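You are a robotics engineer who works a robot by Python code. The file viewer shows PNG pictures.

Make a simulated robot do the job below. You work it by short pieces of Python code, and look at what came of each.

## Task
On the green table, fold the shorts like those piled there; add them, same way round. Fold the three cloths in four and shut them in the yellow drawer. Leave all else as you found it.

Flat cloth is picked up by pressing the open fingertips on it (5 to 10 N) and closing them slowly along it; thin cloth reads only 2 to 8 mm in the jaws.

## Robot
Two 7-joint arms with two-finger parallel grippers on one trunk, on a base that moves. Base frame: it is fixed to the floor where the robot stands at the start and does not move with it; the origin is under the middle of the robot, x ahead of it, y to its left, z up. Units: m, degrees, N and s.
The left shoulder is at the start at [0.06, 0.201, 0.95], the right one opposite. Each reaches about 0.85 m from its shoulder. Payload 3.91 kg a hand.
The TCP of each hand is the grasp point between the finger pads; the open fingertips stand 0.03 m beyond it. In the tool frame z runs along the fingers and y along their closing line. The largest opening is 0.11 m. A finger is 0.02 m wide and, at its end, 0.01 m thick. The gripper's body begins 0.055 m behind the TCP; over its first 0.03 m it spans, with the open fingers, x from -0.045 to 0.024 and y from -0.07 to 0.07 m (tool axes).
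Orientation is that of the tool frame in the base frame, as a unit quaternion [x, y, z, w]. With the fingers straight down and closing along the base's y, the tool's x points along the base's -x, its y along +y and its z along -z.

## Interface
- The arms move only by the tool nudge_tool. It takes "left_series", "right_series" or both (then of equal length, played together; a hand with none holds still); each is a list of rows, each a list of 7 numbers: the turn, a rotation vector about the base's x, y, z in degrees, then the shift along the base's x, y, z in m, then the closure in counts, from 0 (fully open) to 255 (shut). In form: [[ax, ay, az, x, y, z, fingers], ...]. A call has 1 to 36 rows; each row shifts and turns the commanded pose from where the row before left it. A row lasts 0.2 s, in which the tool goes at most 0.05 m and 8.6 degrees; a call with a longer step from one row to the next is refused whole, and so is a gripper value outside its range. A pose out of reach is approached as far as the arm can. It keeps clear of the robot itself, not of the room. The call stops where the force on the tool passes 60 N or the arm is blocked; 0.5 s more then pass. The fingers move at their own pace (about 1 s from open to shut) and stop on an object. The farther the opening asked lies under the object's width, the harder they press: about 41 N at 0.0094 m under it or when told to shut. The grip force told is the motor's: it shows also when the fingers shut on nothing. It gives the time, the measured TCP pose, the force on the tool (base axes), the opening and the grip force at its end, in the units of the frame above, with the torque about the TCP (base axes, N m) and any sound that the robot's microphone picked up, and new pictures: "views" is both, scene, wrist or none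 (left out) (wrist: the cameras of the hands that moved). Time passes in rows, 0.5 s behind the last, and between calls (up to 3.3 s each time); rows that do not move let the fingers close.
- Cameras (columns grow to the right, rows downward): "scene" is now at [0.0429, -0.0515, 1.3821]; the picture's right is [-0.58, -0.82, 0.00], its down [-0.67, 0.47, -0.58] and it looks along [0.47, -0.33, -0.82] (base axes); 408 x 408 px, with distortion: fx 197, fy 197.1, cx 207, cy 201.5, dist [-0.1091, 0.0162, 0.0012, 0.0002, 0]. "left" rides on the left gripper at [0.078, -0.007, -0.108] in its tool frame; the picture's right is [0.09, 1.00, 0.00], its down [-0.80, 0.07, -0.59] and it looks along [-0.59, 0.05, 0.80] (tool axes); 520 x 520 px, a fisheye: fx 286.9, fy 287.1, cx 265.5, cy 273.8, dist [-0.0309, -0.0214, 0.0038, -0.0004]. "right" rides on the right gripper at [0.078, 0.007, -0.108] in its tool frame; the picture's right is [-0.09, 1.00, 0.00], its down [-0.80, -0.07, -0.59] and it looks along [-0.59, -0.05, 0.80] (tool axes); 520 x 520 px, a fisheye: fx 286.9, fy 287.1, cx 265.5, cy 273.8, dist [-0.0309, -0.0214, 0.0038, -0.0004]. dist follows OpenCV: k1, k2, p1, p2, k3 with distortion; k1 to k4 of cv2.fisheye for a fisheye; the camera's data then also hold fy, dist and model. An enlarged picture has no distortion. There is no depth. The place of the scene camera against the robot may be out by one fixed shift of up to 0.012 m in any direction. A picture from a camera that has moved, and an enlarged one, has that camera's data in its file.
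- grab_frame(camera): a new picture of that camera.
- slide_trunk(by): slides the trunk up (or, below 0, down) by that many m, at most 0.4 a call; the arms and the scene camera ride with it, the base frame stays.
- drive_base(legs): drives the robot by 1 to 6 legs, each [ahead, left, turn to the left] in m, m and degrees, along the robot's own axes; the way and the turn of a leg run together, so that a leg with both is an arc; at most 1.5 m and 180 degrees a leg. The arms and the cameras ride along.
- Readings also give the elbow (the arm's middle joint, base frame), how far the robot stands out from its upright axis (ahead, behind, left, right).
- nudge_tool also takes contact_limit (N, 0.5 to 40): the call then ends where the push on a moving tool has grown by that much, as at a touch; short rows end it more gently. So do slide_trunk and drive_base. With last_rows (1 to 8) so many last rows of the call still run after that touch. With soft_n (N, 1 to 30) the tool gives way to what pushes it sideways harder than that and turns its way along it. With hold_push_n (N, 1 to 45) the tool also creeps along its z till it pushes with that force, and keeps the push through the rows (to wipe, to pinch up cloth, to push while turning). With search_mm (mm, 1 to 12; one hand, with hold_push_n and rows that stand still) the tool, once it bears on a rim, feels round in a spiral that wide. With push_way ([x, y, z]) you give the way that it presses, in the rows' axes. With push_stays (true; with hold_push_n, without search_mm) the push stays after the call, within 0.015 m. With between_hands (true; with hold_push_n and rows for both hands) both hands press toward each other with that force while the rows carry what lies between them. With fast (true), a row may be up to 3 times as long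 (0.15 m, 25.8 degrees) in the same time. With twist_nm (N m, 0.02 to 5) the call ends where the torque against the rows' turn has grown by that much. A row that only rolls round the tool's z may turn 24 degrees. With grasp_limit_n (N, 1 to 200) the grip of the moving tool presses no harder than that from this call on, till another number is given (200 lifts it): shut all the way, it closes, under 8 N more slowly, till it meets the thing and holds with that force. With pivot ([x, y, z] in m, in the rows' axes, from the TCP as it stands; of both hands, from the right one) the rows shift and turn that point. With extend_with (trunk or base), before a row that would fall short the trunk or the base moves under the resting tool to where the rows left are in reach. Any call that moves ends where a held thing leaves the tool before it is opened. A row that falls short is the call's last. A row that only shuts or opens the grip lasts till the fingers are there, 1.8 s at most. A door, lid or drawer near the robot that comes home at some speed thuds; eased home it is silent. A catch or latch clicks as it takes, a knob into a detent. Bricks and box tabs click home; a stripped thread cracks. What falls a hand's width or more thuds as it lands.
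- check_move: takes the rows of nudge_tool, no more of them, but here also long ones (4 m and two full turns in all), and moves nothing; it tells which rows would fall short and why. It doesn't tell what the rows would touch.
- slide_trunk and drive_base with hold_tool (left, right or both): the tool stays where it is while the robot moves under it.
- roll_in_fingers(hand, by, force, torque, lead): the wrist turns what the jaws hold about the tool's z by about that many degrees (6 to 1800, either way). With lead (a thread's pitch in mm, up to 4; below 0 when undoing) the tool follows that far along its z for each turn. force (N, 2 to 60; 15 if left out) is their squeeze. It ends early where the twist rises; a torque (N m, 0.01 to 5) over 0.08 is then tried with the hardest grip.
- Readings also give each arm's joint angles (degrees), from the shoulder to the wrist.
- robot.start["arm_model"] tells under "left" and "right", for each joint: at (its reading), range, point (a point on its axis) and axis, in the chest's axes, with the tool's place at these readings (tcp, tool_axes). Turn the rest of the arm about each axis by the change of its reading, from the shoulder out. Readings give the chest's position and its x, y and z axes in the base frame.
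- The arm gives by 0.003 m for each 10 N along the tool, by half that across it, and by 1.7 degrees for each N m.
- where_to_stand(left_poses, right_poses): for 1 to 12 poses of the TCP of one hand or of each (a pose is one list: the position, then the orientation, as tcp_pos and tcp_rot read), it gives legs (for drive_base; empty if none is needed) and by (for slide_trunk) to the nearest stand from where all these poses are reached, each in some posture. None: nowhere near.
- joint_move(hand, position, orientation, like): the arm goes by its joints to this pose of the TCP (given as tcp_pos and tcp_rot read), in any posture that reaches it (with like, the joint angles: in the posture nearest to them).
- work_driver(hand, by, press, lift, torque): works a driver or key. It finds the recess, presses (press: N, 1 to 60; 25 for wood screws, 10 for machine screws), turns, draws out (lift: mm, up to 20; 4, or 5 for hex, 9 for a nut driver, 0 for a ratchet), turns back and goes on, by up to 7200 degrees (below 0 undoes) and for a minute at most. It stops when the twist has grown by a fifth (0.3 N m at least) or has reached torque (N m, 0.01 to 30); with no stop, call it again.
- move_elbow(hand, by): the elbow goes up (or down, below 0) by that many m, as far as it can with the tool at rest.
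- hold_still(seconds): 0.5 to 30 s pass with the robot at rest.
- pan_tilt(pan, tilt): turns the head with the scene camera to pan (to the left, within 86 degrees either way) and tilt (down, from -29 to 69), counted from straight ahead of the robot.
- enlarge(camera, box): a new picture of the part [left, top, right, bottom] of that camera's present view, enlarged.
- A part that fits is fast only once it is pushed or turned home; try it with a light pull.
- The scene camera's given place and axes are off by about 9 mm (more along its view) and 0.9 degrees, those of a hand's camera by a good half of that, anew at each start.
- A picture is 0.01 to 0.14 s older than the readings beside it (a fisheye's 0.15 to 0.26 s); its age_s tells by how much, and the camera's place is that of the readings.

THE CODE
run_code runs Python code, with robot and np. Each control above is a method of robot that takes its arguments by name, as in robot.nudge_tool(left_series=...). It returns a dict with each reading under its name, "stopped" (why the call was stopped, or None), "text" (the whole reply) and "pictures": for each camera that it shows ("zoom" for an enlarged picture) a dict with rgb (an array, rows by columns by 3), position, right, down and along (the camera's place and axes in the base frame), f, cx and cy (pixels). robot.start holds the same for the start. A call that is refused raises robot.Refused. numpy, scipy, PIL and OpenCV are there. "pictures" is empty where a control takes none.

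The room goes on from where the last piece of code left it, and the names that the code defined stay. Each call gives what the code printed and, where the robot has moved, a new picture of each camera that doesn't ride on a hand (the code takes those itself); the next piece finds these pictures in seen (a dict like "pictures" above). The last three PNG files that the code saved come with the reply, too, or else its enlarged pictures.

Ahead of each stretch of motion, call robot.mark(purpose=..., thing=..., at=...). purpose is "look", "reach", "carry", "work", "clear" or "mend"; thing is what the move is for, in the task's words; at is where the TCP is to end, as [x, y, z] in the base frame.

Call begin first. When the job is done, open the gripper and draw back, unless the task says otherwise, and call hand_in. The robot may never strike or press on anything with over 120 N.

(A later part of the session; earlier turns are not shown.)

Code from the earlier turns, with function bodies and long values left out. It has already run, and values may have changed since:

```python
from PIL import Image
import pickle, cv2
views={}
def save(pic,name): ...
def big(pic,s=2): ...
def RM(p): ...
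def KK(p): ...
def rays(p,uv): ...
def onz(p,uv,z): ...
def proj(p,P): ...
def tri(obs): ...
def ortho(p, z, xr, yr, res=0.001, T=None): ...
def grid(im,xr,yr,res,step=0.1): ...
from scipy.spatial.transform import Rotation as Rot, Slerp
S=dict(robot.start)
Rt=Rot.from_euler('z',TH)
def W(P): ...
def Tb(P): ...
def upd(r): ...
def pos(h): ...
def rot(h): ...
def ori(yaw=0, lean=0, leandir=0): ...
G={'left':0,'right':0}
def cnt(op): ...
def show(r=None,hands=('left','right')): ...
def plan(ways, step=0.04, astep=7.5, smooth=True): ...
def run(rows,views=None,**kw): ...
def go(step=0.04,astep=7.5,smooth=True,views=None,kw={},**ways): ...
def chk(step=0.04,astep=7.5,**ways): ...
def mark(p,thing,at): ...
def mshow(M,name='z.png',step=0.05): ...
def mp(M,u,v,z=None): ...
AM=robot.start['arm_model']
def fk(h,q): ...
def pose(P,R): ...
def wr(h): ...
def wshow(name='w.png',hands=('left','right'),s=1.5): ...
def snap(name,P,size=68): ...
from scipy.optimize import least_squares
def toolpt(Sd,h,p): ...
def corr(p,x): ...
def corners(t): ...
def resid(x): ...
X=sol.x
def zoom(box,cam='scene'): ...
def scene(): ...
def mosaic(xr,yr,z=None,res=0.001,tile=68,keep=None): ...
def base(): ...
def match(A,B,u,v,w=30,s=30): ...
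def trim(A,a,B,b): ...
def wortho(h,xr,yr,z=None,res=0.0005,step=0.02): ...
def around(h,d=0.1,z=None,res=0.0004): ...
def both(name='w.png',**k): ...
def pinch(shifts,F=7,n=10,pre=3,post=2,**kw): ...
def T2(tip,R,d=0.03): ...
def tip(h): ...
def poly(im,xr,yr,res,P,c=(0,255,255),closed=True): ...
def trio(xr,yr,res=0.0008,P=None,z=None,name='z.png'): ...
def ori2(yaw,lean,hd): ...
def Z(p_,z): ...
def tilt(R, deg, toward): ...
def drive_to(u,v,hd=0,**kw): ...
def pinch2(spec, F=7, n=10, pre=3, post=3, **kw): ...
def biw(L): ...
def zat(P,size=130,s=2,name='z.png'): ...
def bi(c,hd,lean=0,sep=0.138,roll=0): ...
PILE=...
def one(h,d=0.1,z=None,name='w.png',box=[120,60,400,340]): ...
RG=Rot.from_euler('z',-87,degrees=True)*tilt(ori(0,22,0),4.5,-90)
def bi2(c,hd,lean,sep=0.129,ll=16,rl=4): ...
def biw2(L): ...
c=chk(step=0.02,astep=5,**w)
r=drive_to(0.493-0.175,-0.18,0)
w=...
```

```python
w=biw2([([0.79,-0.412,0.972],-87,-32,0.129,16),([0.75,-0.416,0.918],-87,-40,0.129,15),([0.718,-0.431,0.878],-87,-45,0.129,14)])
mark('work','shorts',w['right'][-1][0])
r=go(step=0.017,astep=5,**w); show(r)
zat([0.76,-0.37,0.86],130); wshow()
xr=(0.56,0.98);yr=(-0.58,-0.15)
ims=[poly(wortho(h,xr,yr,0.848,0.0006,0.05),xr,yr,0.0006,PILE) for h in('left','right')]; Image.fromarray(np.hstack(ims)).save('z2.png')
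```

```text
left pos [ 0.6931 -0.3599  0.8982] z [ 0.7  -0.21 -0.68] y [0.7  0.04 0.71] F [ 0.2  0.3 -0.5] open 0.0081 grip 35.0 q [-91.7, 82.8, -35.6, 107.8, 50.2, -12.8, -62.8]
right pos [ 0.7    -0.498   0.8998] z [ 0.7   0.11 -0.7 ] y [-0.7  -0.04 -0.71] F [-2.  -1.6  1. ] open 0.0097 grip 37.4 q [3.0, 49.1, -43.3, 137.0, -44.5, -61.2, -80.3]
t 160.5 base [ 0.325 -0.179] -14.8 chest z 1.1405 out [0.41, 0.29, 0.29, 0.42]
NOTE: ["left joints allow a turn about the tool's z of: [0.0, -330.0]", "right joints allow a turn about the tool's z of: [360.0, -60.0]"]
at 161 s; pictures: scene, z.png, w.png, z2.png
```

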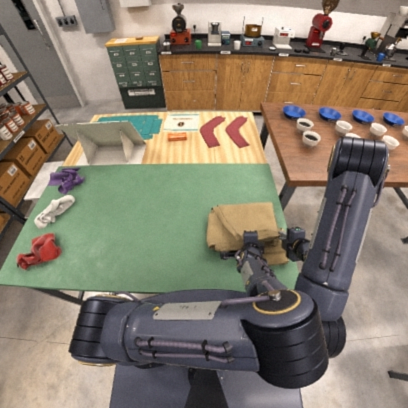

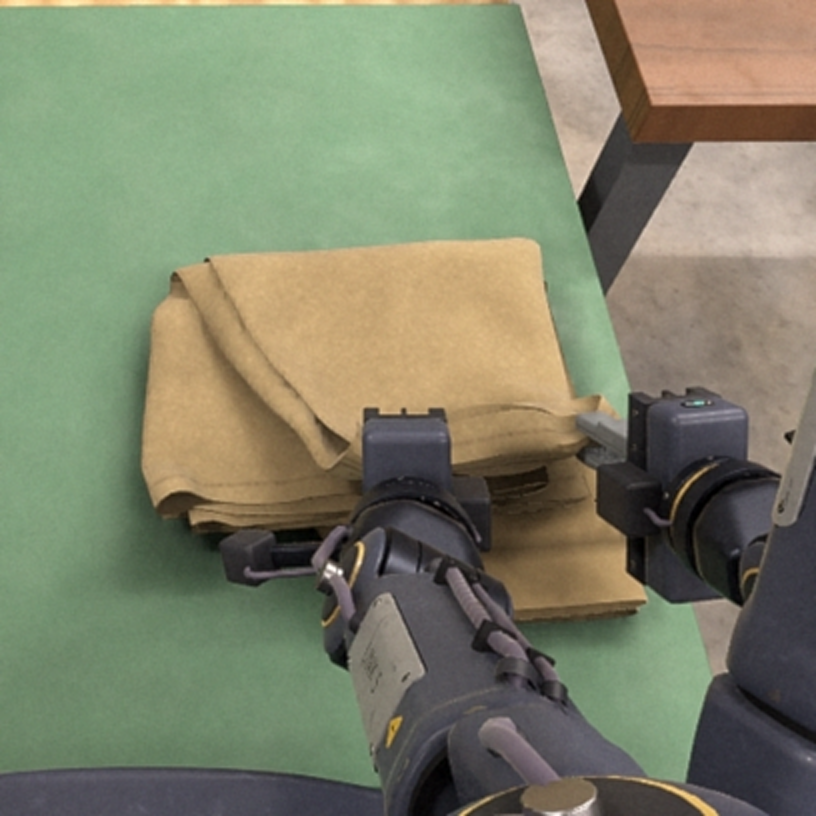

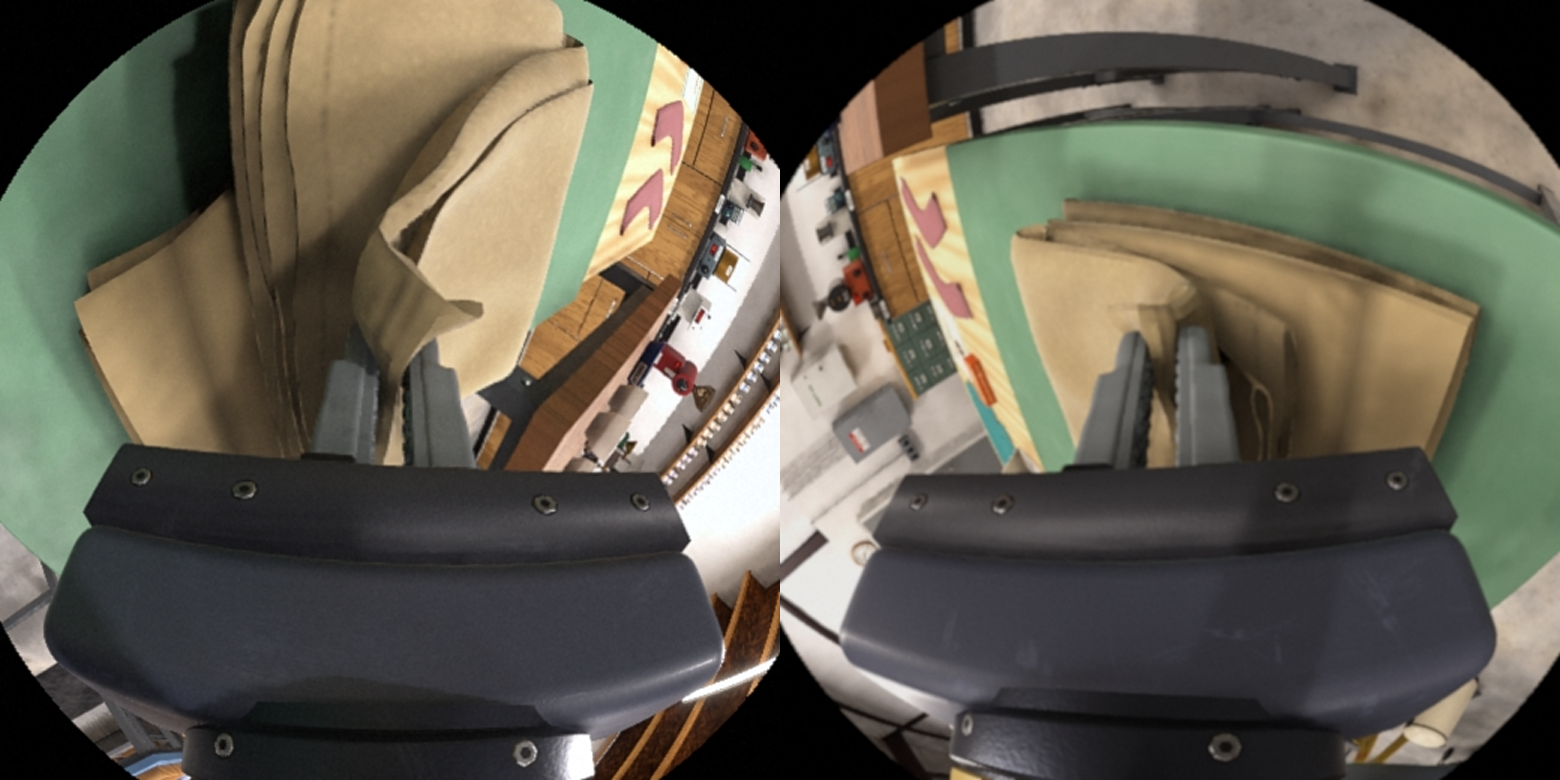

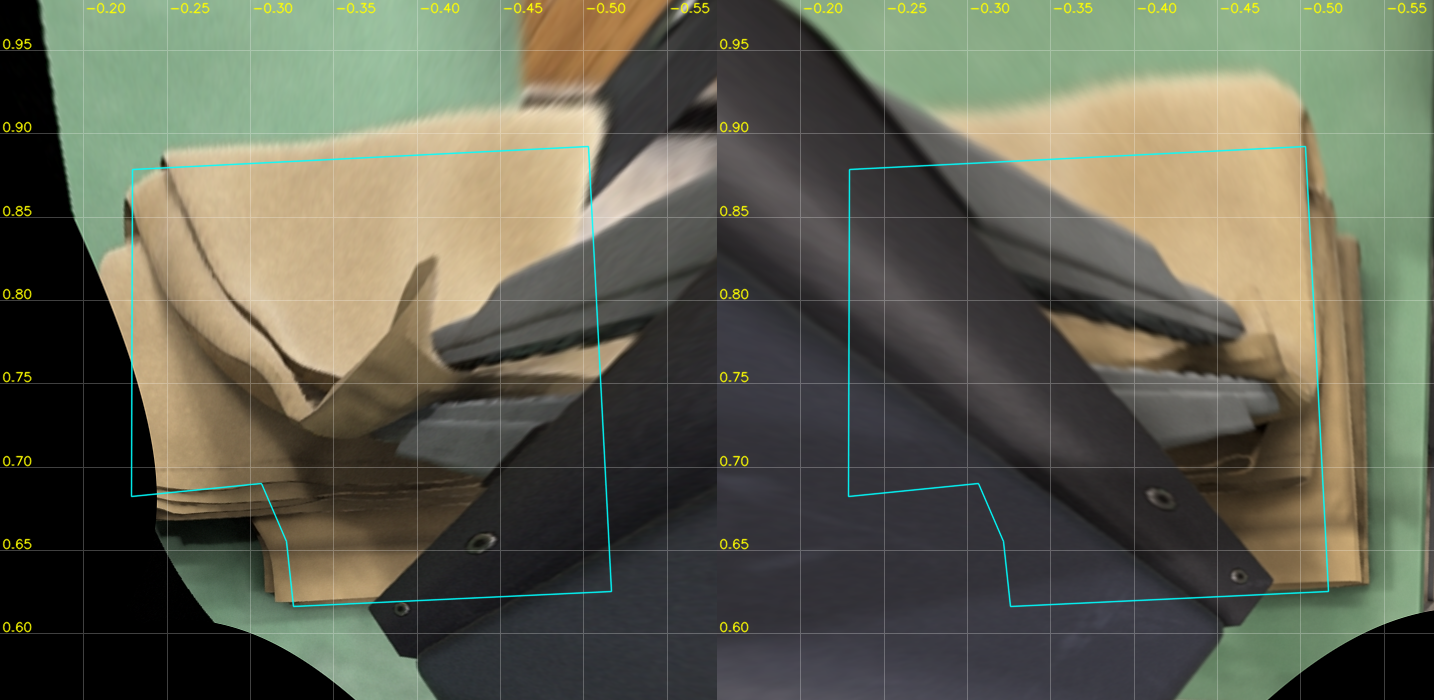

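```python
M=mosaic((0.56,0.98),(-0.58,-0.15),0.85,0.0005,keep='last'); poly(M['im'],M['xr'],M['yr'],M['res'],PILE); mshow(M)
w=biw2([([0.705,-0.431,0.872],-87,-40,0.129,14)])
print(chk(step=0.017,astep=5,**w))
```

```text
every row is in reach
at 161 s; pictures: scene, z.png
```

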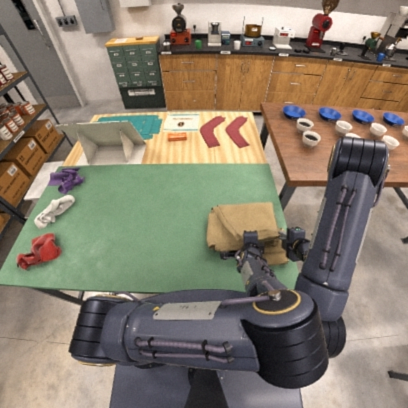

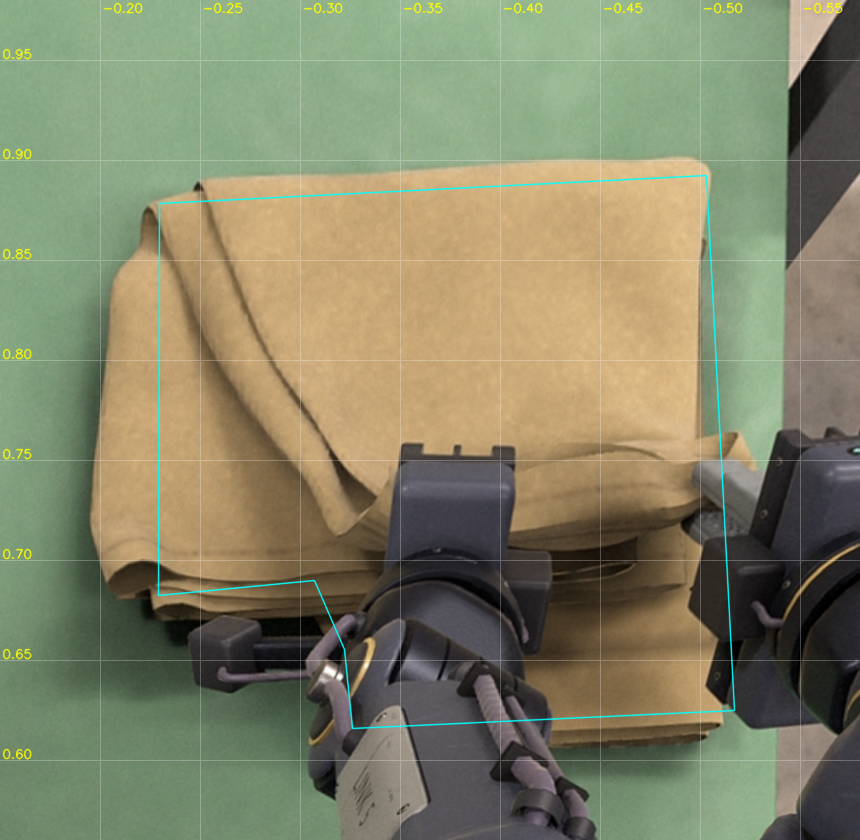

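```python
w=biw2([([0.702,-0.431,0.868],-87,-40,0.129,14)])
mark('work','shorts',w['right'][-1][0])
r=go(step=0.008,astep=5,**w)
w=biw2([([0.702,-0.431,0.868],-87,-40,0.129,14),([0.702,-0.431,0.869],-87,-36,0.129,14),([0.704,-0.431,0.873],-87,-24,0.129,14),([0.712,-0.431,0.878],-87,-6,0.129,14)])
for h in w: w[h]=[x+(g,) for x,g in zip(w[h],(215,170,110,cnt(0.085)))]
rows=plan(w,step=0.02,astep=6,smooth=False)
c=robot.check_move(left_series=rows['left'],right_series=rows['right'])['text']; print(c)
if c.startswith('every'):
    mark('clear','shorts',w['right'][-1][0])
    r=run(rows); show(r)
zat([0.72,-0.40,0.86],100); wshow()
```

```text
every row is in reach
left pos [ 0.7057 -0.3592  0.9072] z [ 0.11 -0.23 -0.97] y [0.99 0.05 0.1 ] F [-0.1  0.3 -0.4] open 0.0856 grip 0.1 q [-64.4, 68.4, -27.3, 95.0, 39.5, 25.5, -71.1]
right pos [ 0.7127 -0.4979  0.9089] z [ 0.1   0.07 -0.99] y [-0.99 -0.06 -0.1 ] F [-1. -0.  0.] open 0.0853 grip 0.1 q [-20.8, 46.6, -54.9, 118.0, -125.1, -29.6, 15.9]
t 163.7 base [ 0.325 -0.179] -14.8 chest z 1.1399 out [0.45, 0.29, 0.3, 0.42]
NOTE: ["left joints allow a turn about the tool's z of: [180.0, -230.0]", "right joints allow a turn about the tool's z of: [100.0, -220.0]"]
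at 165 s; pictures: scene, z.png, w.png
```

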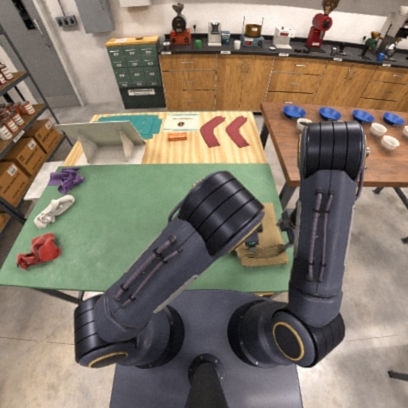

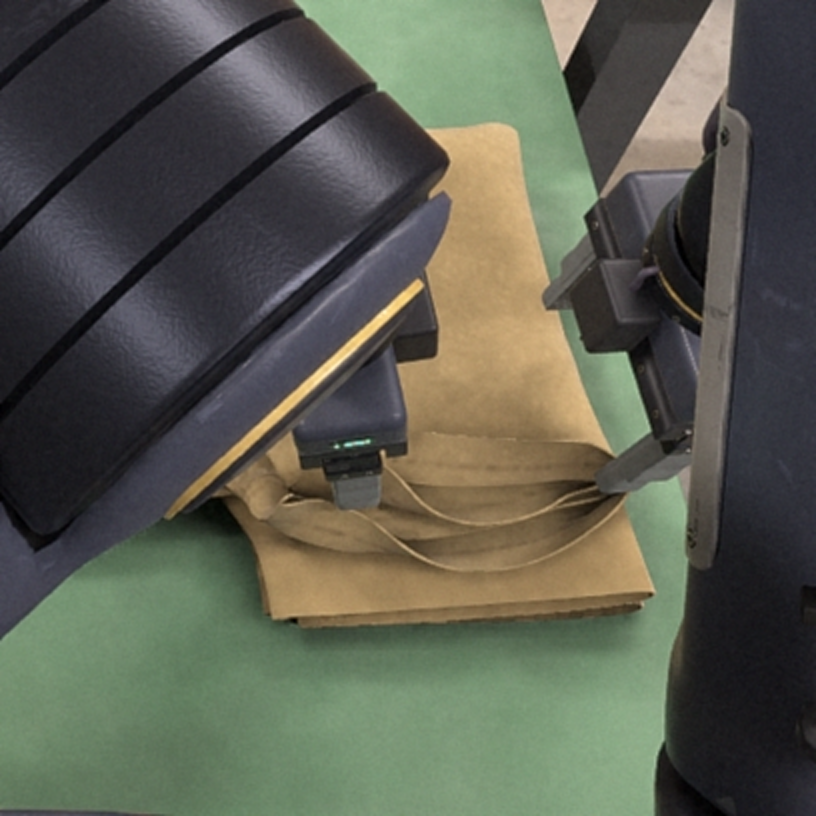

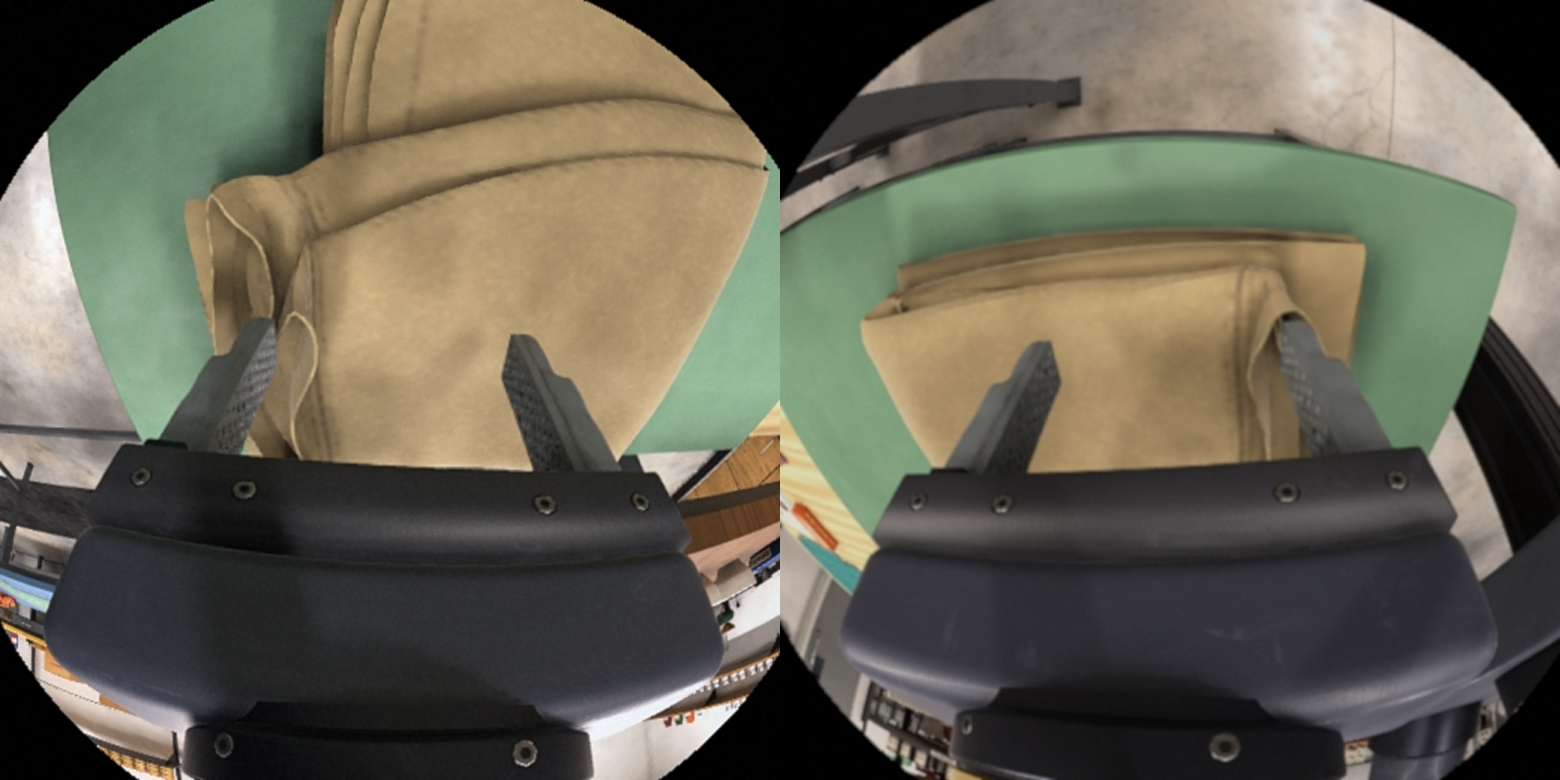

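```python
w=biw2([([0.716,-0.428,0.90],-87,-4,0.127,14,6),([0.728,-0.412,0.89],-87,0,0.125,14,8),([0.724,-0.412,0.853],-87,0,0.125,14,8)])
for h in w: w[h]=[x+(g,) for x,g in zip(w[h],(G[h],cnt(0.03),cnt(0.025)))]
rows=plan(w,step=0.014,astep=6,smooth=False)
c=robot.check_move(left_series=rows['left'],right_series=rows['right'])['text']; print(c)
if c.startswith('every'):
    mark('work','shorts',w['right'][-1][0])
    r=run(rows); show(r)
    mark('work','shorts',pos('right')+[-0.08,0,0])
    (bu,bv),a=base()
    r=drive_to(bu-0.08,bv-0.003,0); show(r); print(tip('left'),tip('right'))
zat([0.68,-0.40,0.86],100); wshow()
```

```text
every row is in reach
left pos [ 0.7197 -0.343   0.8819] z [ 0.01 -0.24 -0.97] y [ 1.    0.06 -0.  ] F [ 0.1  0.  -0.1] open 0.0262 grip 0.0 q [-56.9, 71.0, -25.3, 91.5, 40.8, 29.9, -75.7]
right pos [ 0.727  -0.4784  0.8817] z [-0.01  0.14 -0.99] y [-1.   -0.05  0.  ] F [-0.7  0.2  0.1] open 0.0254 grip 0.0 q [-19.7, 55.2, -53.8, 110.8, -126.4, -38.1, 23.2]
t 166.5 base [ 0.325 -0.179] -14.8 chest z 1.1401 out [0.46, 0.29, 0.3, 0.41]
NOTE: ["left joints allow a turn about the tool's z of: [170.0, -180.0]", "right joints allow a turn about the tool's z of: [80.0, -220.0]"]
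left pos [ 0.6388 -0.3457  0.8821] z [ 0.01 -0.24 -0.97] y [ 1.    0.06 -0.  ] F [0. 0. 0.] open 0.0232 grip 0.1 q [-57.1, 71.0, -25.4, 91.5, 40.8, 29.7, -75.6]
right pos [ 0.6458 -0.4806  0.8819] z [-0.01  0.14 -0.99] y [-1.   -0.05  0.  ] F [-0.7  0.2 -0.1] open 0.0254 grip 0.1 q [-19.8, 55.2, -53.8, 110.8, -126.5, -38.0, 23.2]
t 168.1 base [ 0.246 -0.185] -14.9 chest z 1.1401 out [0.46, 0.29, 0.3, 0.41]
[ 0.63914304 -0.35292028  0.85297515] [ 0.64562241 -0.47641043  0.8521963 ]
at 168 s; pictures: scene, z.png, w.png
```

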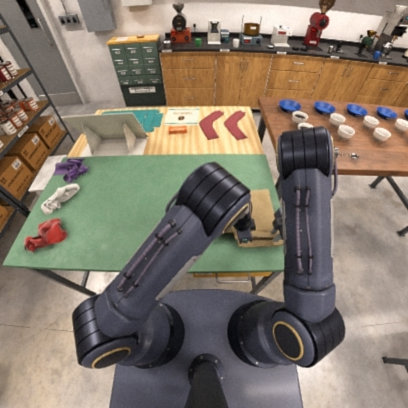

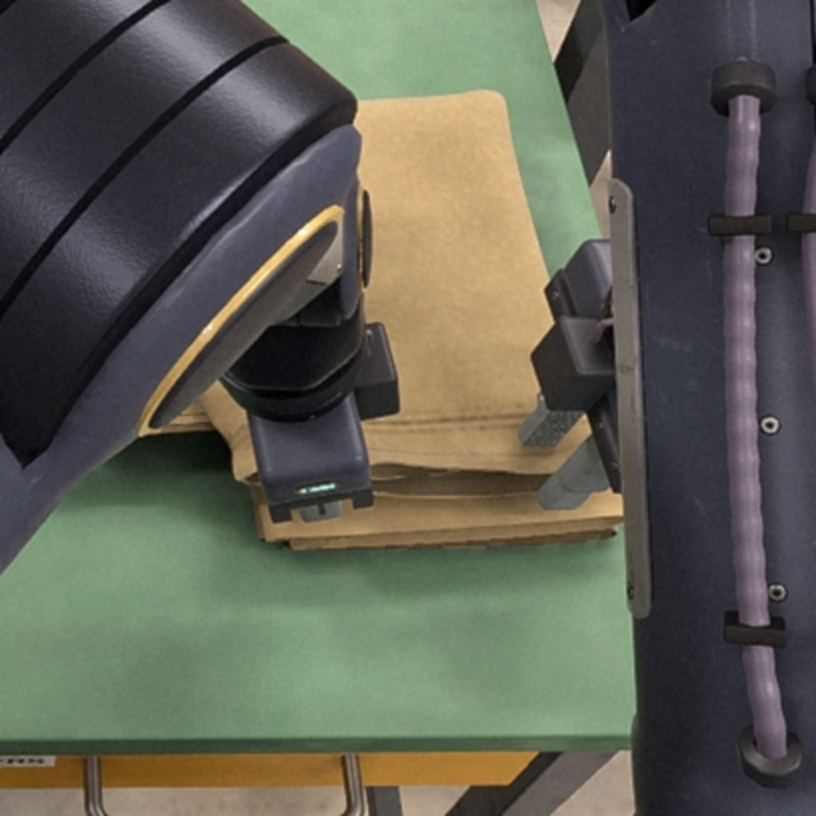

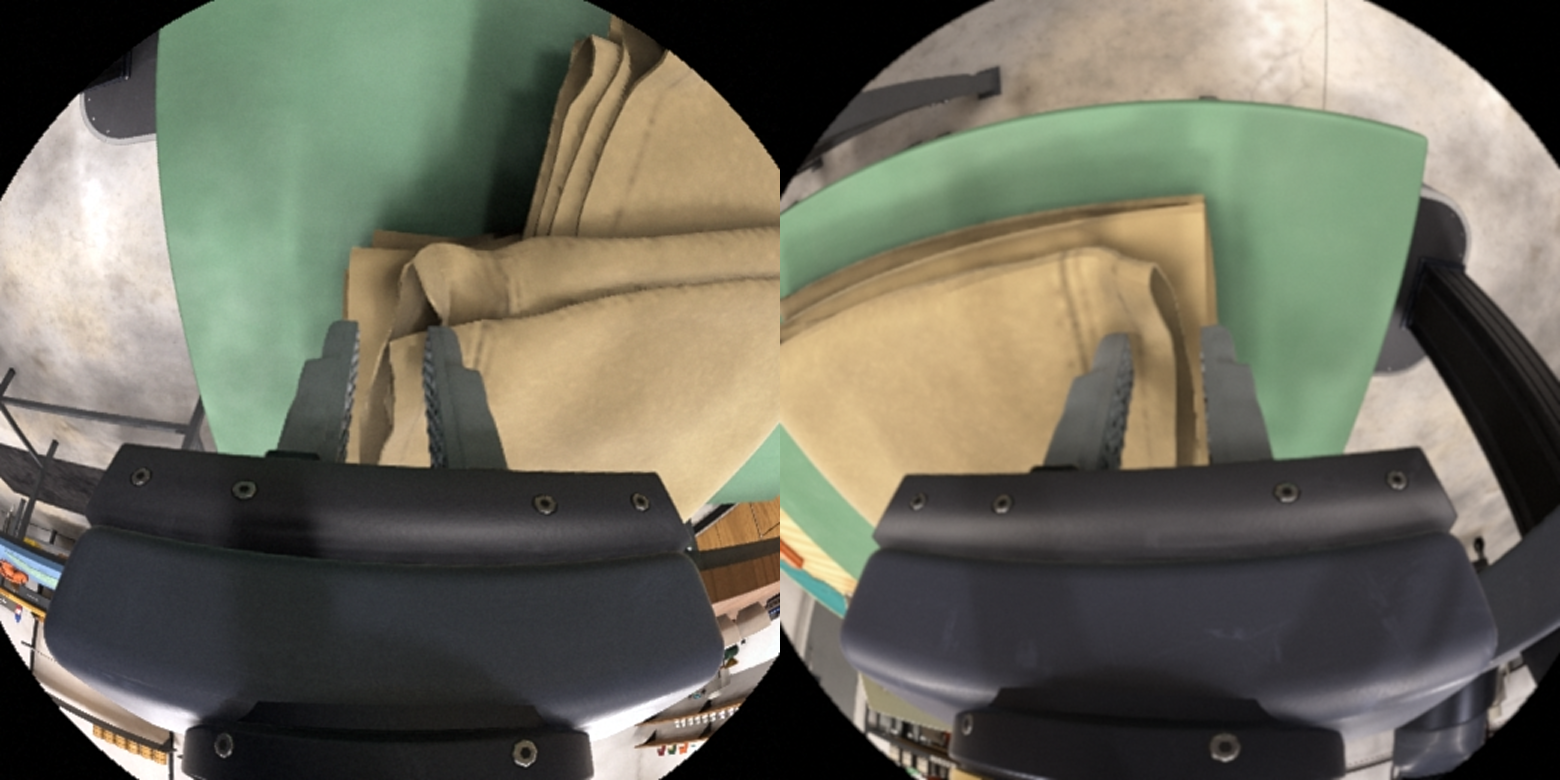

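```python
Rl=rot('left');Rr=rot('right')
mark('work','shorts',[0.655,-0.485,0.87])
r=go(left=[T2([0.642,-0.33,0.862],Rl),T2([0.645,-0.325,0.853],Rl),T2([0.645,-0.325,0.833],Rl)],right=[T2([0.652,-0.482,0.858],Rr),T2([0.655,-0.485,0.851],Rr),T2([0.655,-0.485,0.833],Rr)],step=[0.014,0.01,0.005],smooth=False,kw=dict(contact_limit=4)); print(tip('left'),tip('right'),r['stopped'])
pl=pos('left');pr=pos('right')
wl=[(pl+[0,0,0.04],),([0.64,-0.15,0.99],ori(-70),100),([0.62,0.17,1.02],ori(-40),60)]
wrr=[(pr+[0,0,0.04],),([0.62,-0.52,0.99],ori(80),100),([0.56,-0.60,1.04],ori(60),60)]
c=chk(left=wl,right=wrr); print(c)
if c.startswith('every'):
    mark('clear','shorts',wrr[-1][0])
    r=go(left=wl,right=wrr,step=[0.025,0.04,0.045]); show(r)
    zat([0.75,-0.37,0.85],100,name='z2.png')
    M=mosaic((0.56,0.98),(-0.58,-0.15),0.848,0.0005,keep='last'); poly(M['im'],M['xr'],M['yr'],M['res'],PILE); mshow(M)
```

```text
[ 0.64418076 -0.32465719  0.83947381] [ 0.65550882 -0.48513495  0.8409858 ] stopped in row 8 (right hand): the force on the tool changed by as much as was asked; the commanded pose now lies on the row's line, as far along as the tool got
every row is in reach
left pos [0.6205 0.1699 1.0201] z [-0. -0. -1.] y [ 0.64  0.77 -0.  ] F [ 0.   0.4 -0.1] open 0.0853 grip 0.2 q [-33.8, 31.3, -71.9, 113.7, 18.0, 45.4, -82.5]
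right pos [ 0.5594 -0.5986  1.0398] z [-0.  0. -1.] y [-0.86  0.5   0.  ] F [-0.8  0.2 -0.1] open 0.0853 grip 0.1 q [-35.9, 41.6, -94.7, 115.0, -142.9, -55.4, 47.0]
t 175.1 base [ 0.246 -0.185] -14.9 chest z 1.1402 out [0.42, 0.29, 0.43, 0.5]
NOTE: ["left joints allow a turn about the tool's z of: [120.0, -300.0]", "right joints allow a turn about the tool's z of: [150.0, -230.0]"]
at 175 s; pictures: scene, z2.png, z.png
```

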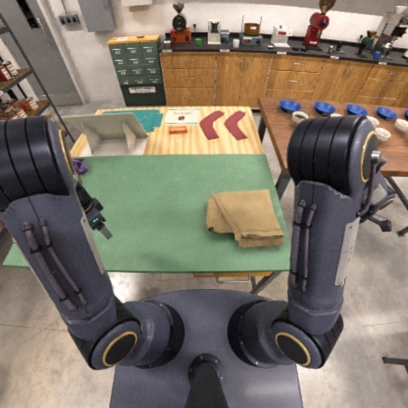

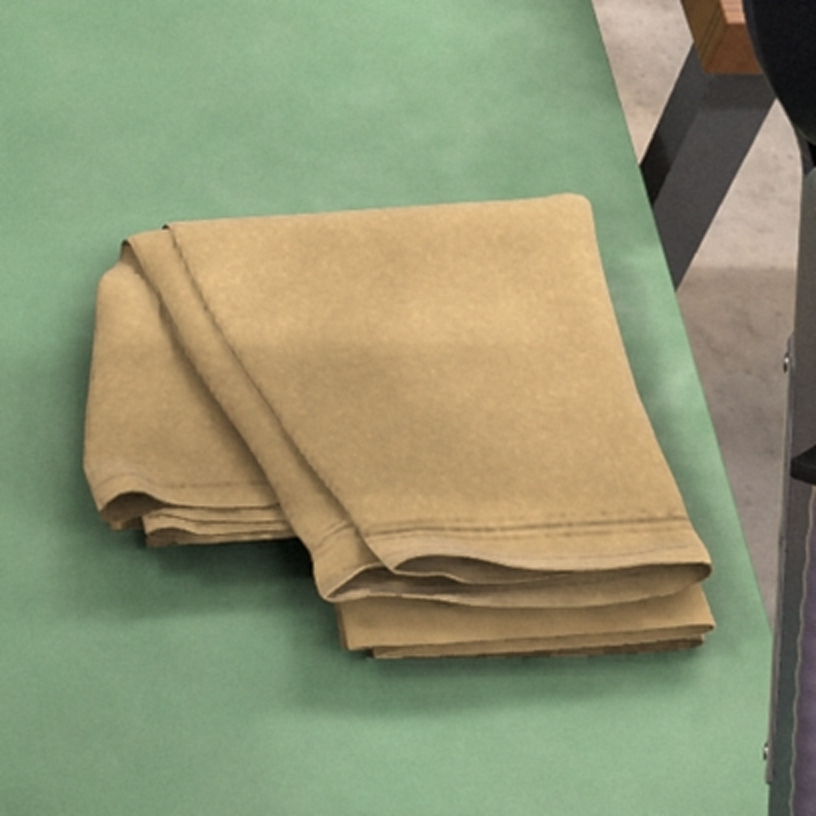

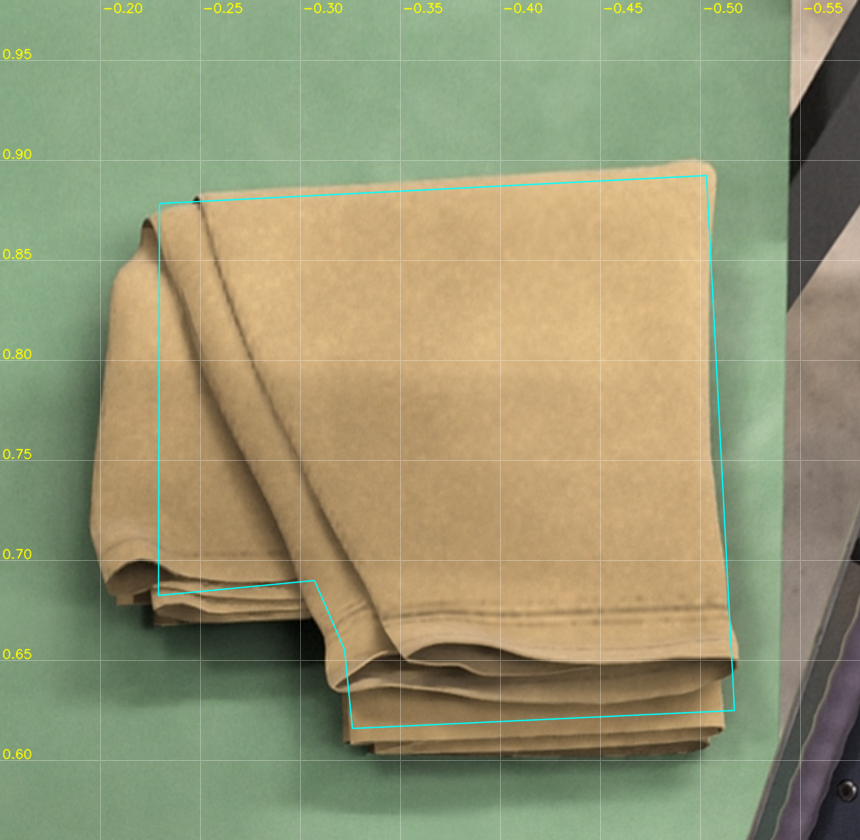

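```python
qa=zat([0.52,-0.30,0.73],100,name=None)
qb=corr(views['s0c'],X[:6])
Image.fromarray(np.hstack([big(qa,2),big(qb,2)])).save('z.png')
```

```text
at 175 s; pictures: z.png
```

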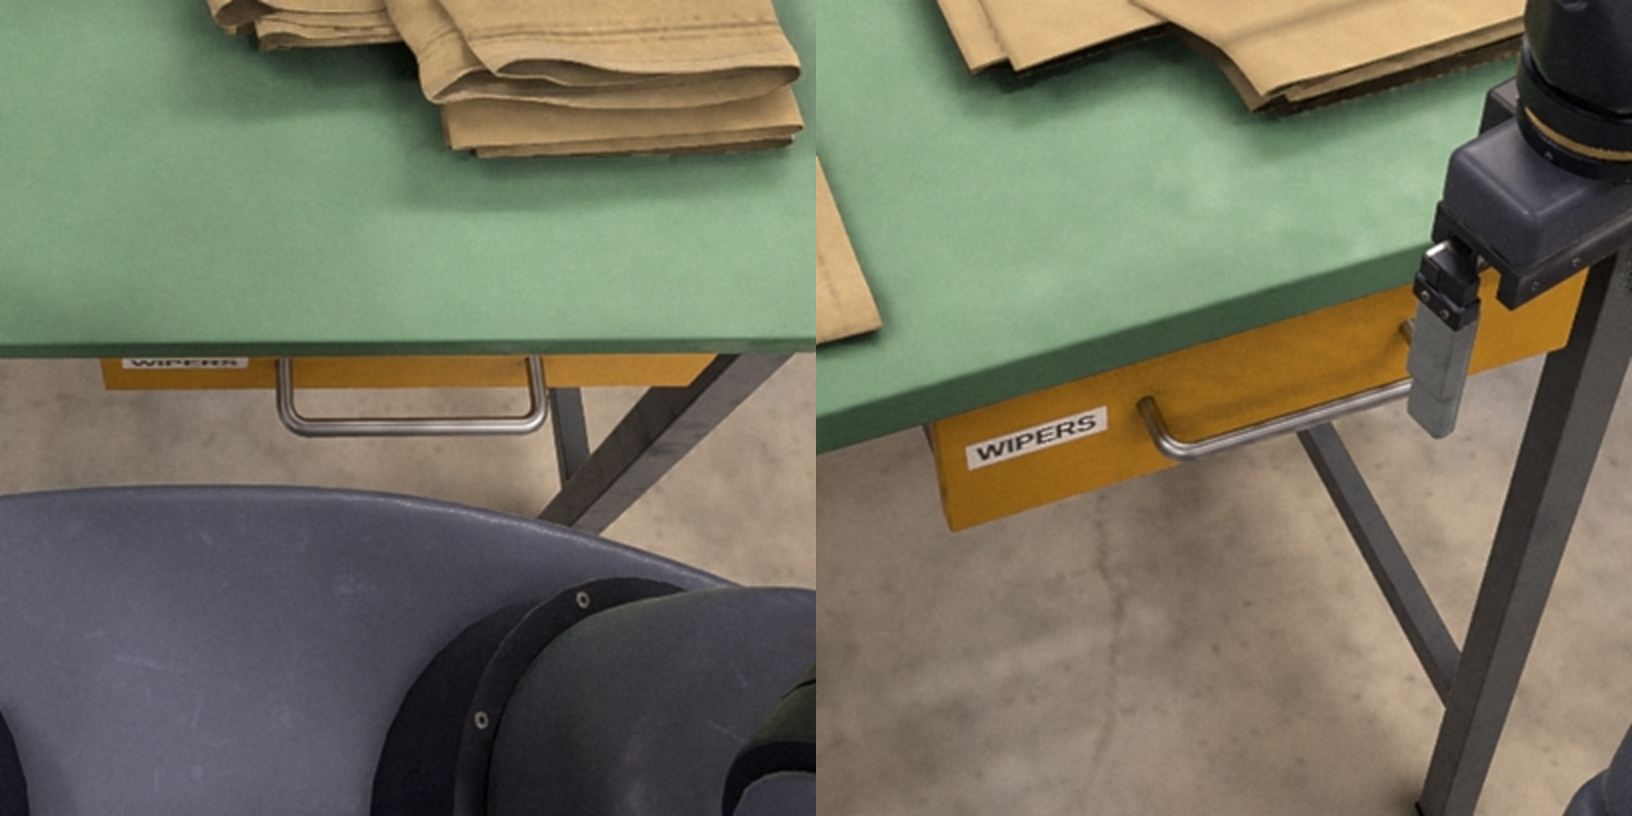

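```python
for nm,a_,b_ in [('handle L bend',(292,422),(1180-816,450)),('front BL',(106,389),(951-816,530)),('front BR',(686,386),(1566-816,347))]:
    P,e=tri([(qa,np.array(a_)/2),(qb,np.array(b_)/2)]); print(nm,Tb(P).round(4),np.round(e,4))
for z in (0.71,0.72,0.73): print(z,Tb(onz(qa,np.array([(310,427),(520,426),(283,380),(537,380)])/2,z)).round(3).tolist(),Tb(onz(qb,np.array([(1200-816,450),(1400-816,391),(1147-816,405)])/2,z)).round(3).tolist())
```

```text
handle L bend [ 0.5042 -0.2409  0.7265] [0.0001 0.0001]
front BL [ 0.5403 -0.135   0.6678] [0.0011 0.0011]
front BR [ 0.5333 -0.4794  0.6649] [0.0003 0.0003]
0.71 [[0.505, -0.252, 0.71], [0.503, -0.368, 0.71], [0.531, -0.238, 0.71], [0.527, -0.382, 0.71]] [[0.512, -0.255, 0.71], [0.509, -0.361, 0.71], [0.547, -0.241, 0.71]]
0.72 [[0.503, -0.251, 0.72], [0.5, -0.366, 0.72], [0.528, -0.238, 0.72], [0.524, -0.38, 0.72]] [[0.505, -0.252, 0.72], [0.502, -0.356, 0.72], [0.54, -0.238, 0.72]]
0.73 [[0.5, -0.25, 0.73], [0.498, -0.364, 0.73], [0.525, -0.237, 0.73], [0.522, -0.377, 0.73]] [[0.498, -0.248, 0.73], [0.495, -0.352, 0.73], [0.533, -0.235, 0.73]]
at 175 s; pictures: none, as the robot has not moved
```

```python
mark('reach','yellow drawer',[0.42,-0.29,1.04])
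r=drive_to(0.09,0.12,0); show(r)
def chest():
    return np.array(S['chest position']), np.array(S['chest axes']).T
def ik(h,P,R,q0,wq=0.002):
    c,A=chest(); Pc=A.T@(W(P)-c); Rc=A.T@(Rt*R).as_matrix(); rg=np.array(AM[h]['range'])
    def f(q):
        pts,Rm=fk(h,q); return np.r_[(pts[-1]-Pc)*10,Rot.from_matrix(Rm@Rc.T).as_rotvec()*3,wq*np.radians(q-q0)*10]
    s=least_squares(f,np.clip(q0,rg[:,0]+3,rg[:,1]-3),bounds=(rg[:,0]+2,rg[:,1]-2))
    pts,_=fk(h,s.x); return s.x.round(0), float(np.linalg.norm(s.fun[:6]).round(3)), Tb(pts@A.T+c)
RH=Rot.from_euler('z',-1.1,degrees=True)*ori(90,55,0)
for q0 in ([38,12,0,106,-20,52,-27],[60,60,30,110,-100,50,-30],[60,60,30,110,80,-50,-30]):
    q0=np.array(q0,float)
    for u in (0.44,0.50,0.38,0.25):
        q,e,pts=ik('right',[u,-0.308,0.724+(0.04 if u==0.44 else 0)],RH,q0); print(u,q,e,pts[3].round(2)); q0=q
```

```text
left pos [0.4627 0.4838 1.0199] z [ 0.  0. -1.] y [0.64 0.77 0.  ] F [-0.1  0.3  0.1] open 0.0853 grip 0.0 q [-34.1, 31.1, -72.0, 114.0, 18.0, 44.9, -82.4]
right pos [ 0.4012 -0.2843  1.04  ] z [ 0.  0. -1.] y [-0.86  0.5  -0.  ] F [-0.7  0.2 -0.2] open 0.0853 grip 0.2 q [-35.9, 41.6, -94.7, 115.0, -142.9, -55.4, 47.0]
t 177.7 base [0.087 0.131] -14.9 chest z 1.1402 out [0.42, 0.29, 0.43, 0.5]
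0.44 [  65.   64.   -1.  110.  -56.  -55. -108.] 0.001 [ 0.26 -0.38  1.18]
0.5 [  60.   72.    2.   99.  -51.  -50. -106.] 0.0 [ 0.3  -0.37  1.14]
0.38 [  72.   71.   -6.  107.  -63.  -61. -109.] 0.0 [ 0.23 -0.4   1.14]
0.25 [  85.   73.  -16.  108.  -78.  -72. -110.] 0.0 [ 0.16 -0.41  1.13]
0.44 [ 116.   96.   61.  110. -156.   14.  -59.] 0.0 [-0.01 -0.34  1.  ]
0.5 [ 106.  103.   63.   99. -157.   14.  -59.] 0.0 [ 0.05 -0.34  0.96]
0.38 [ 125.   98.   55.  107. -160.    4.  -62.] 0.0 [-0.05 -0.31  1.  ]
0.25 [ 127.   78.   31.  108. -113.  -28. -104.] 0.001 [-0.06 -0.34  1.12]
0.44 [106.  82.  47. 110. 140.  17.  19.] 0.0 [ 0.04 -0.39  1.08]
0.5 [ 95.  88.  46.  99. 143.  18.  19.] 0.0 [ 0.11 -0.39  1.04]
0.38 [121.  93.  51. 107. 130.   6.  12.] 0.0 [-0.04 -0.33  1.03]
0.25 [119.  74.  21. 108.  78.  37.  70.] 0.001 [-0.02 -0.37  1.13]
at 178 s; pictures: scene
```

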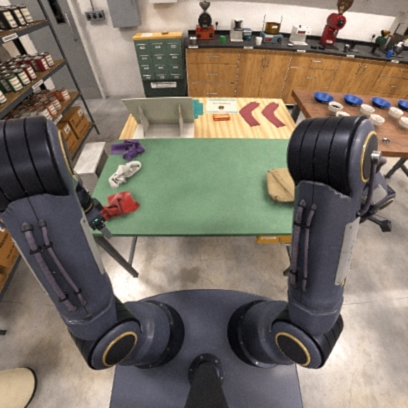

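```python
def jsim(h,q1,n=10):
    c,A=chest(); q0=np.array(S[h+'_joint angles'])
    for t in np.linspace(0,1,n+1):
        pts,Rm=fk(h,q0+(q1-q0)*t); P=Tb(pts@A.T+c); print(round(t,1),'tcp',P[-1].round(3),'wrist',P[5].round(2),'elbow',P[3].round(2))
Ppre=np.array([0.42,-0.307,0.781])
q,e,_=ik('right',Ppre,RH,np.array([65,62,5,112,-52,-55,-108.])); print(q,e); jsim('right',q)
```

```text
[  69.   61.   -0.  114.  -58.  -55. -109.] 0.0
0.0 tcp [ 0.4   -0.283  1.041] wrist [ 0.4  -0.28  1.25] elbow [ 0.32 -0.04  1.42]
0.1 tcp [ 0.407 -0.276  0.999] wrist [ 0.4 -0.3  1.2] elbow [ 0.35 -0.07  1.41]
0.2 tcp [ 0.411 -0.267  0.957] wrist [ 0.4  -0.31  1.16] elbow [ 0.37 -0.1   1.38]
0.3 tcp [ 0.413 -0.258  0.919] wrist [ 0.39 -0.32  1.11] elbow [ 0.39 -0.14  1.36]
0.4 tcp [ 0.414 -0.25   0.884] wrist [ 0.37 -0.33  1.07] elbow [ 0.39 -0.18  1.34]
0.5 tcp [ 0.416 -0.245  0.854] wrist [ 0.35 -0.33  1.03] elbow [ 0.39 -0.22  1.31]
0.6 tcp [ 0.42  -0.243  0.83 ] wrist [ 0.33 -0.33  0.99] elbow [ 0.38 -0.26  1.29]
0.7 tcp [ 0.423 -0.248  0.811] wrist [ 0.3  -0.33  0.96] elbow [ 0.36 -0.3   1.26]
0.8 tcp [ 0.426 -0.261  0.797] wrist [ 0.28 -0.32  0.93] elbow [ 0.33 -0.34  1.24]
0.9 tcp [ 0.426 -0.282  0.788] wrist [ 0.27 -0.31  0.91] elbow [ 0.29 -0.37  1.22]
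1.0 tcp [ 0.421 -0.312  0.783] wrist [ 0.25 -0.31  0.9 ] elbow [ 0.24 -0.39  1.2 ]
at 178 s; pictures: none, as the robot has not moved
```

```python
def jmove(h,P,R,like):
    ps=pose(P,R); return upd(robot.joint_move(hand=h,position=ps[:3],orientation=ps[3:],like=[float(x) for x in like]))
mark('reach','yellow drawer',Ppre)
r=jmove('right',Ppre,RH,q); show(r,('right',))
BAR=np.array([0.501,-0.308,0.724])
r=go(right=[T2(BAR,RH,0.06)+(cnt(0.035),)],step=0.02); show(r,('right',))
q=wr('right'); im=big(q,2)
for P in ([0.502,-0.25,0.724],[0.500,-0.366,0.724],BAR):
    u,v=proj(q,W(P))[0]*2; cv2.circle(im,(int(u),int(v)),5,(255,0,0),2)
Image.fromarray(im).save('w.png')
```

```text
right pos [ 0.4196 -0.3073  0.78  ] z [ 0.82 -0.01 -0.57] y [-0.57  0.01 -0.82] F [-1.8 -2.1  0.9] open 0.0853 grip 0.0 q [67.5, 61.2, -1.8, 114.5, -58.4, -56.3, -108.4]
t 181.5 base [0.087 0.131] -14.9 chest z 1.1397 out [0.42, 0.29, 0.43, 0.59]
right pos [ 0.4522 -0.3067  0.7589] z [ 0.82 -0.02 -0.57] y [-0.57  0.01 -0.82] F [-1.7 -2.3  1.1] open 0.0351 grip 0.0 q [64.0, 65.2, -0.2, 109.3, -53.5, -54.2, -108.8]
t 182.6 base [0.087 0.131] -14.9 chest z 1.1398 out [0.42, 0.29, 0.43, 0.58]
NOTE: ["right joints allow a turn about the tool's z of: [360.0, -130.0]"]
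at 183 s; pictures: scene, w.png
```

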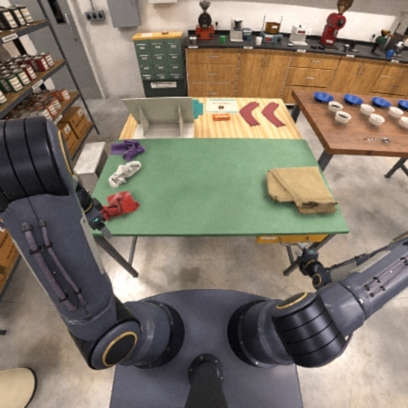

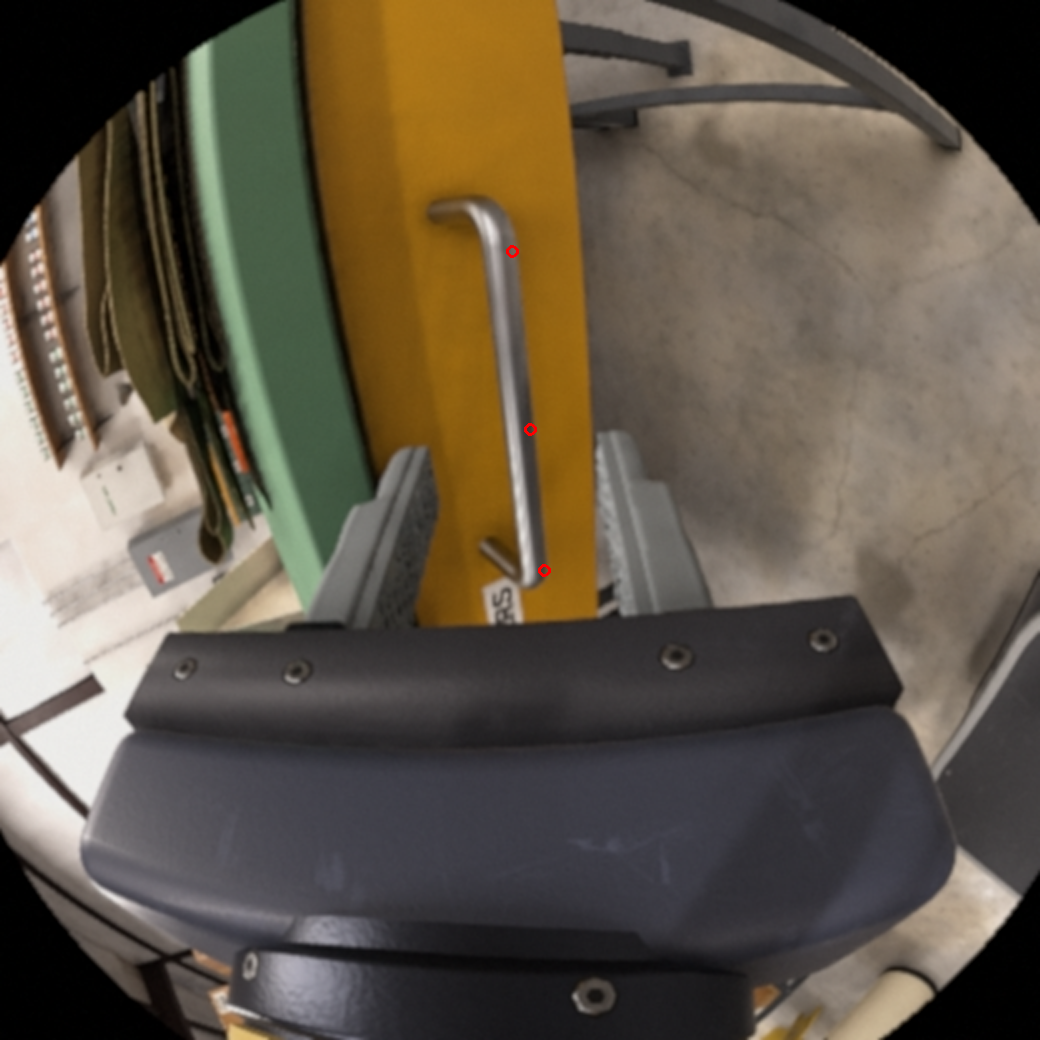

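```python
print(proj(q,toolpt(S,'right',[0,0,0.03]))*2)
BAR=np.array([0.502,-0.308,0.7255])
mark('reach','yellow drawer',T2(BAR,RH,0.014)[0])
r=go(right=[T2(BAR,RH,0.014)+(cnt(0.028),)],step=0.012,kw=dict(contact_limit=6)); show(r,('right',))
if not r['stopped']:
    r=run({'right':[[0,0,0,0,0,0,255.]]*2}); show(r,('right',))
    dd=np.array([-1,0.02,0])
    mark('work','yellow drawer',pos('right')+dd*0.24)
    r=go(right=[(pos('right')+dd*0.02,),(pos('right')+dd*0.20,)],step=[0.007,0.018],smooth=False,kw=dict(soft_n=8)); show(r,('right',))
    zat([0.40,-0.30,0.72],150)
```

```text
[[528.49766121 474.69459463]]
right pos [ 0.4907 -0.3077  0.7341] z [ 0.82 -0.01 -0.58] y [-0.58  0.01 -0.82] F [-1.9 -2.3  1.2] open 0.0281 grip 0.0 q [60.4, 69.7, 1.2, 101.7, -51.2, -50.7, -107.0]
t 184.9 base [0.087 0.131] -14.9 chest z 1.1398 out [0.45, 0.29, 0.43, 0.58]
NOTE: ["right joints allow a turn about the tool's z of: [360.0, -130.0]"]
right pos [ 0.4898 -0.3079  0.7338] z [ 0.82 -0.02 -0.58] y [-0.58  0.01 -0.82] F [-3.4 -3.2  0.9] open 0.0097 grip 41.3 q [60.3, 69.7, 1.1, 101.8, -50.9, -50.7, -107.3]
t 185.8 base [0.087 0.131] -14.9 chest z 1.1398 out [0.45, 0.29, 0.43, 0.58]
NOTE: ["right joints allow a turn about the tool's z of: [360.0, -130.0]"]
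right pos [ 0.2976 -0.3038  0.7334] z [ 0.82 -0.01 -0.57] y [-0.57  0.   -0.82] F [10.5 -2.3  1. ] open 0.0097 grip 40.9 q [79.4, 70.8, -13.3, 110.9, -72.6, -69.9, -111.3]
t 189.1 base [0.087 0.131] -14.9 chest z 1.1398 out [0.42, 0.29, 0.43, 0.6]
NOTE: ["right joints allow a turn about the tool's z of: [290.0, -90.0]"]
at 189 s; pictures: scene, z.png
```

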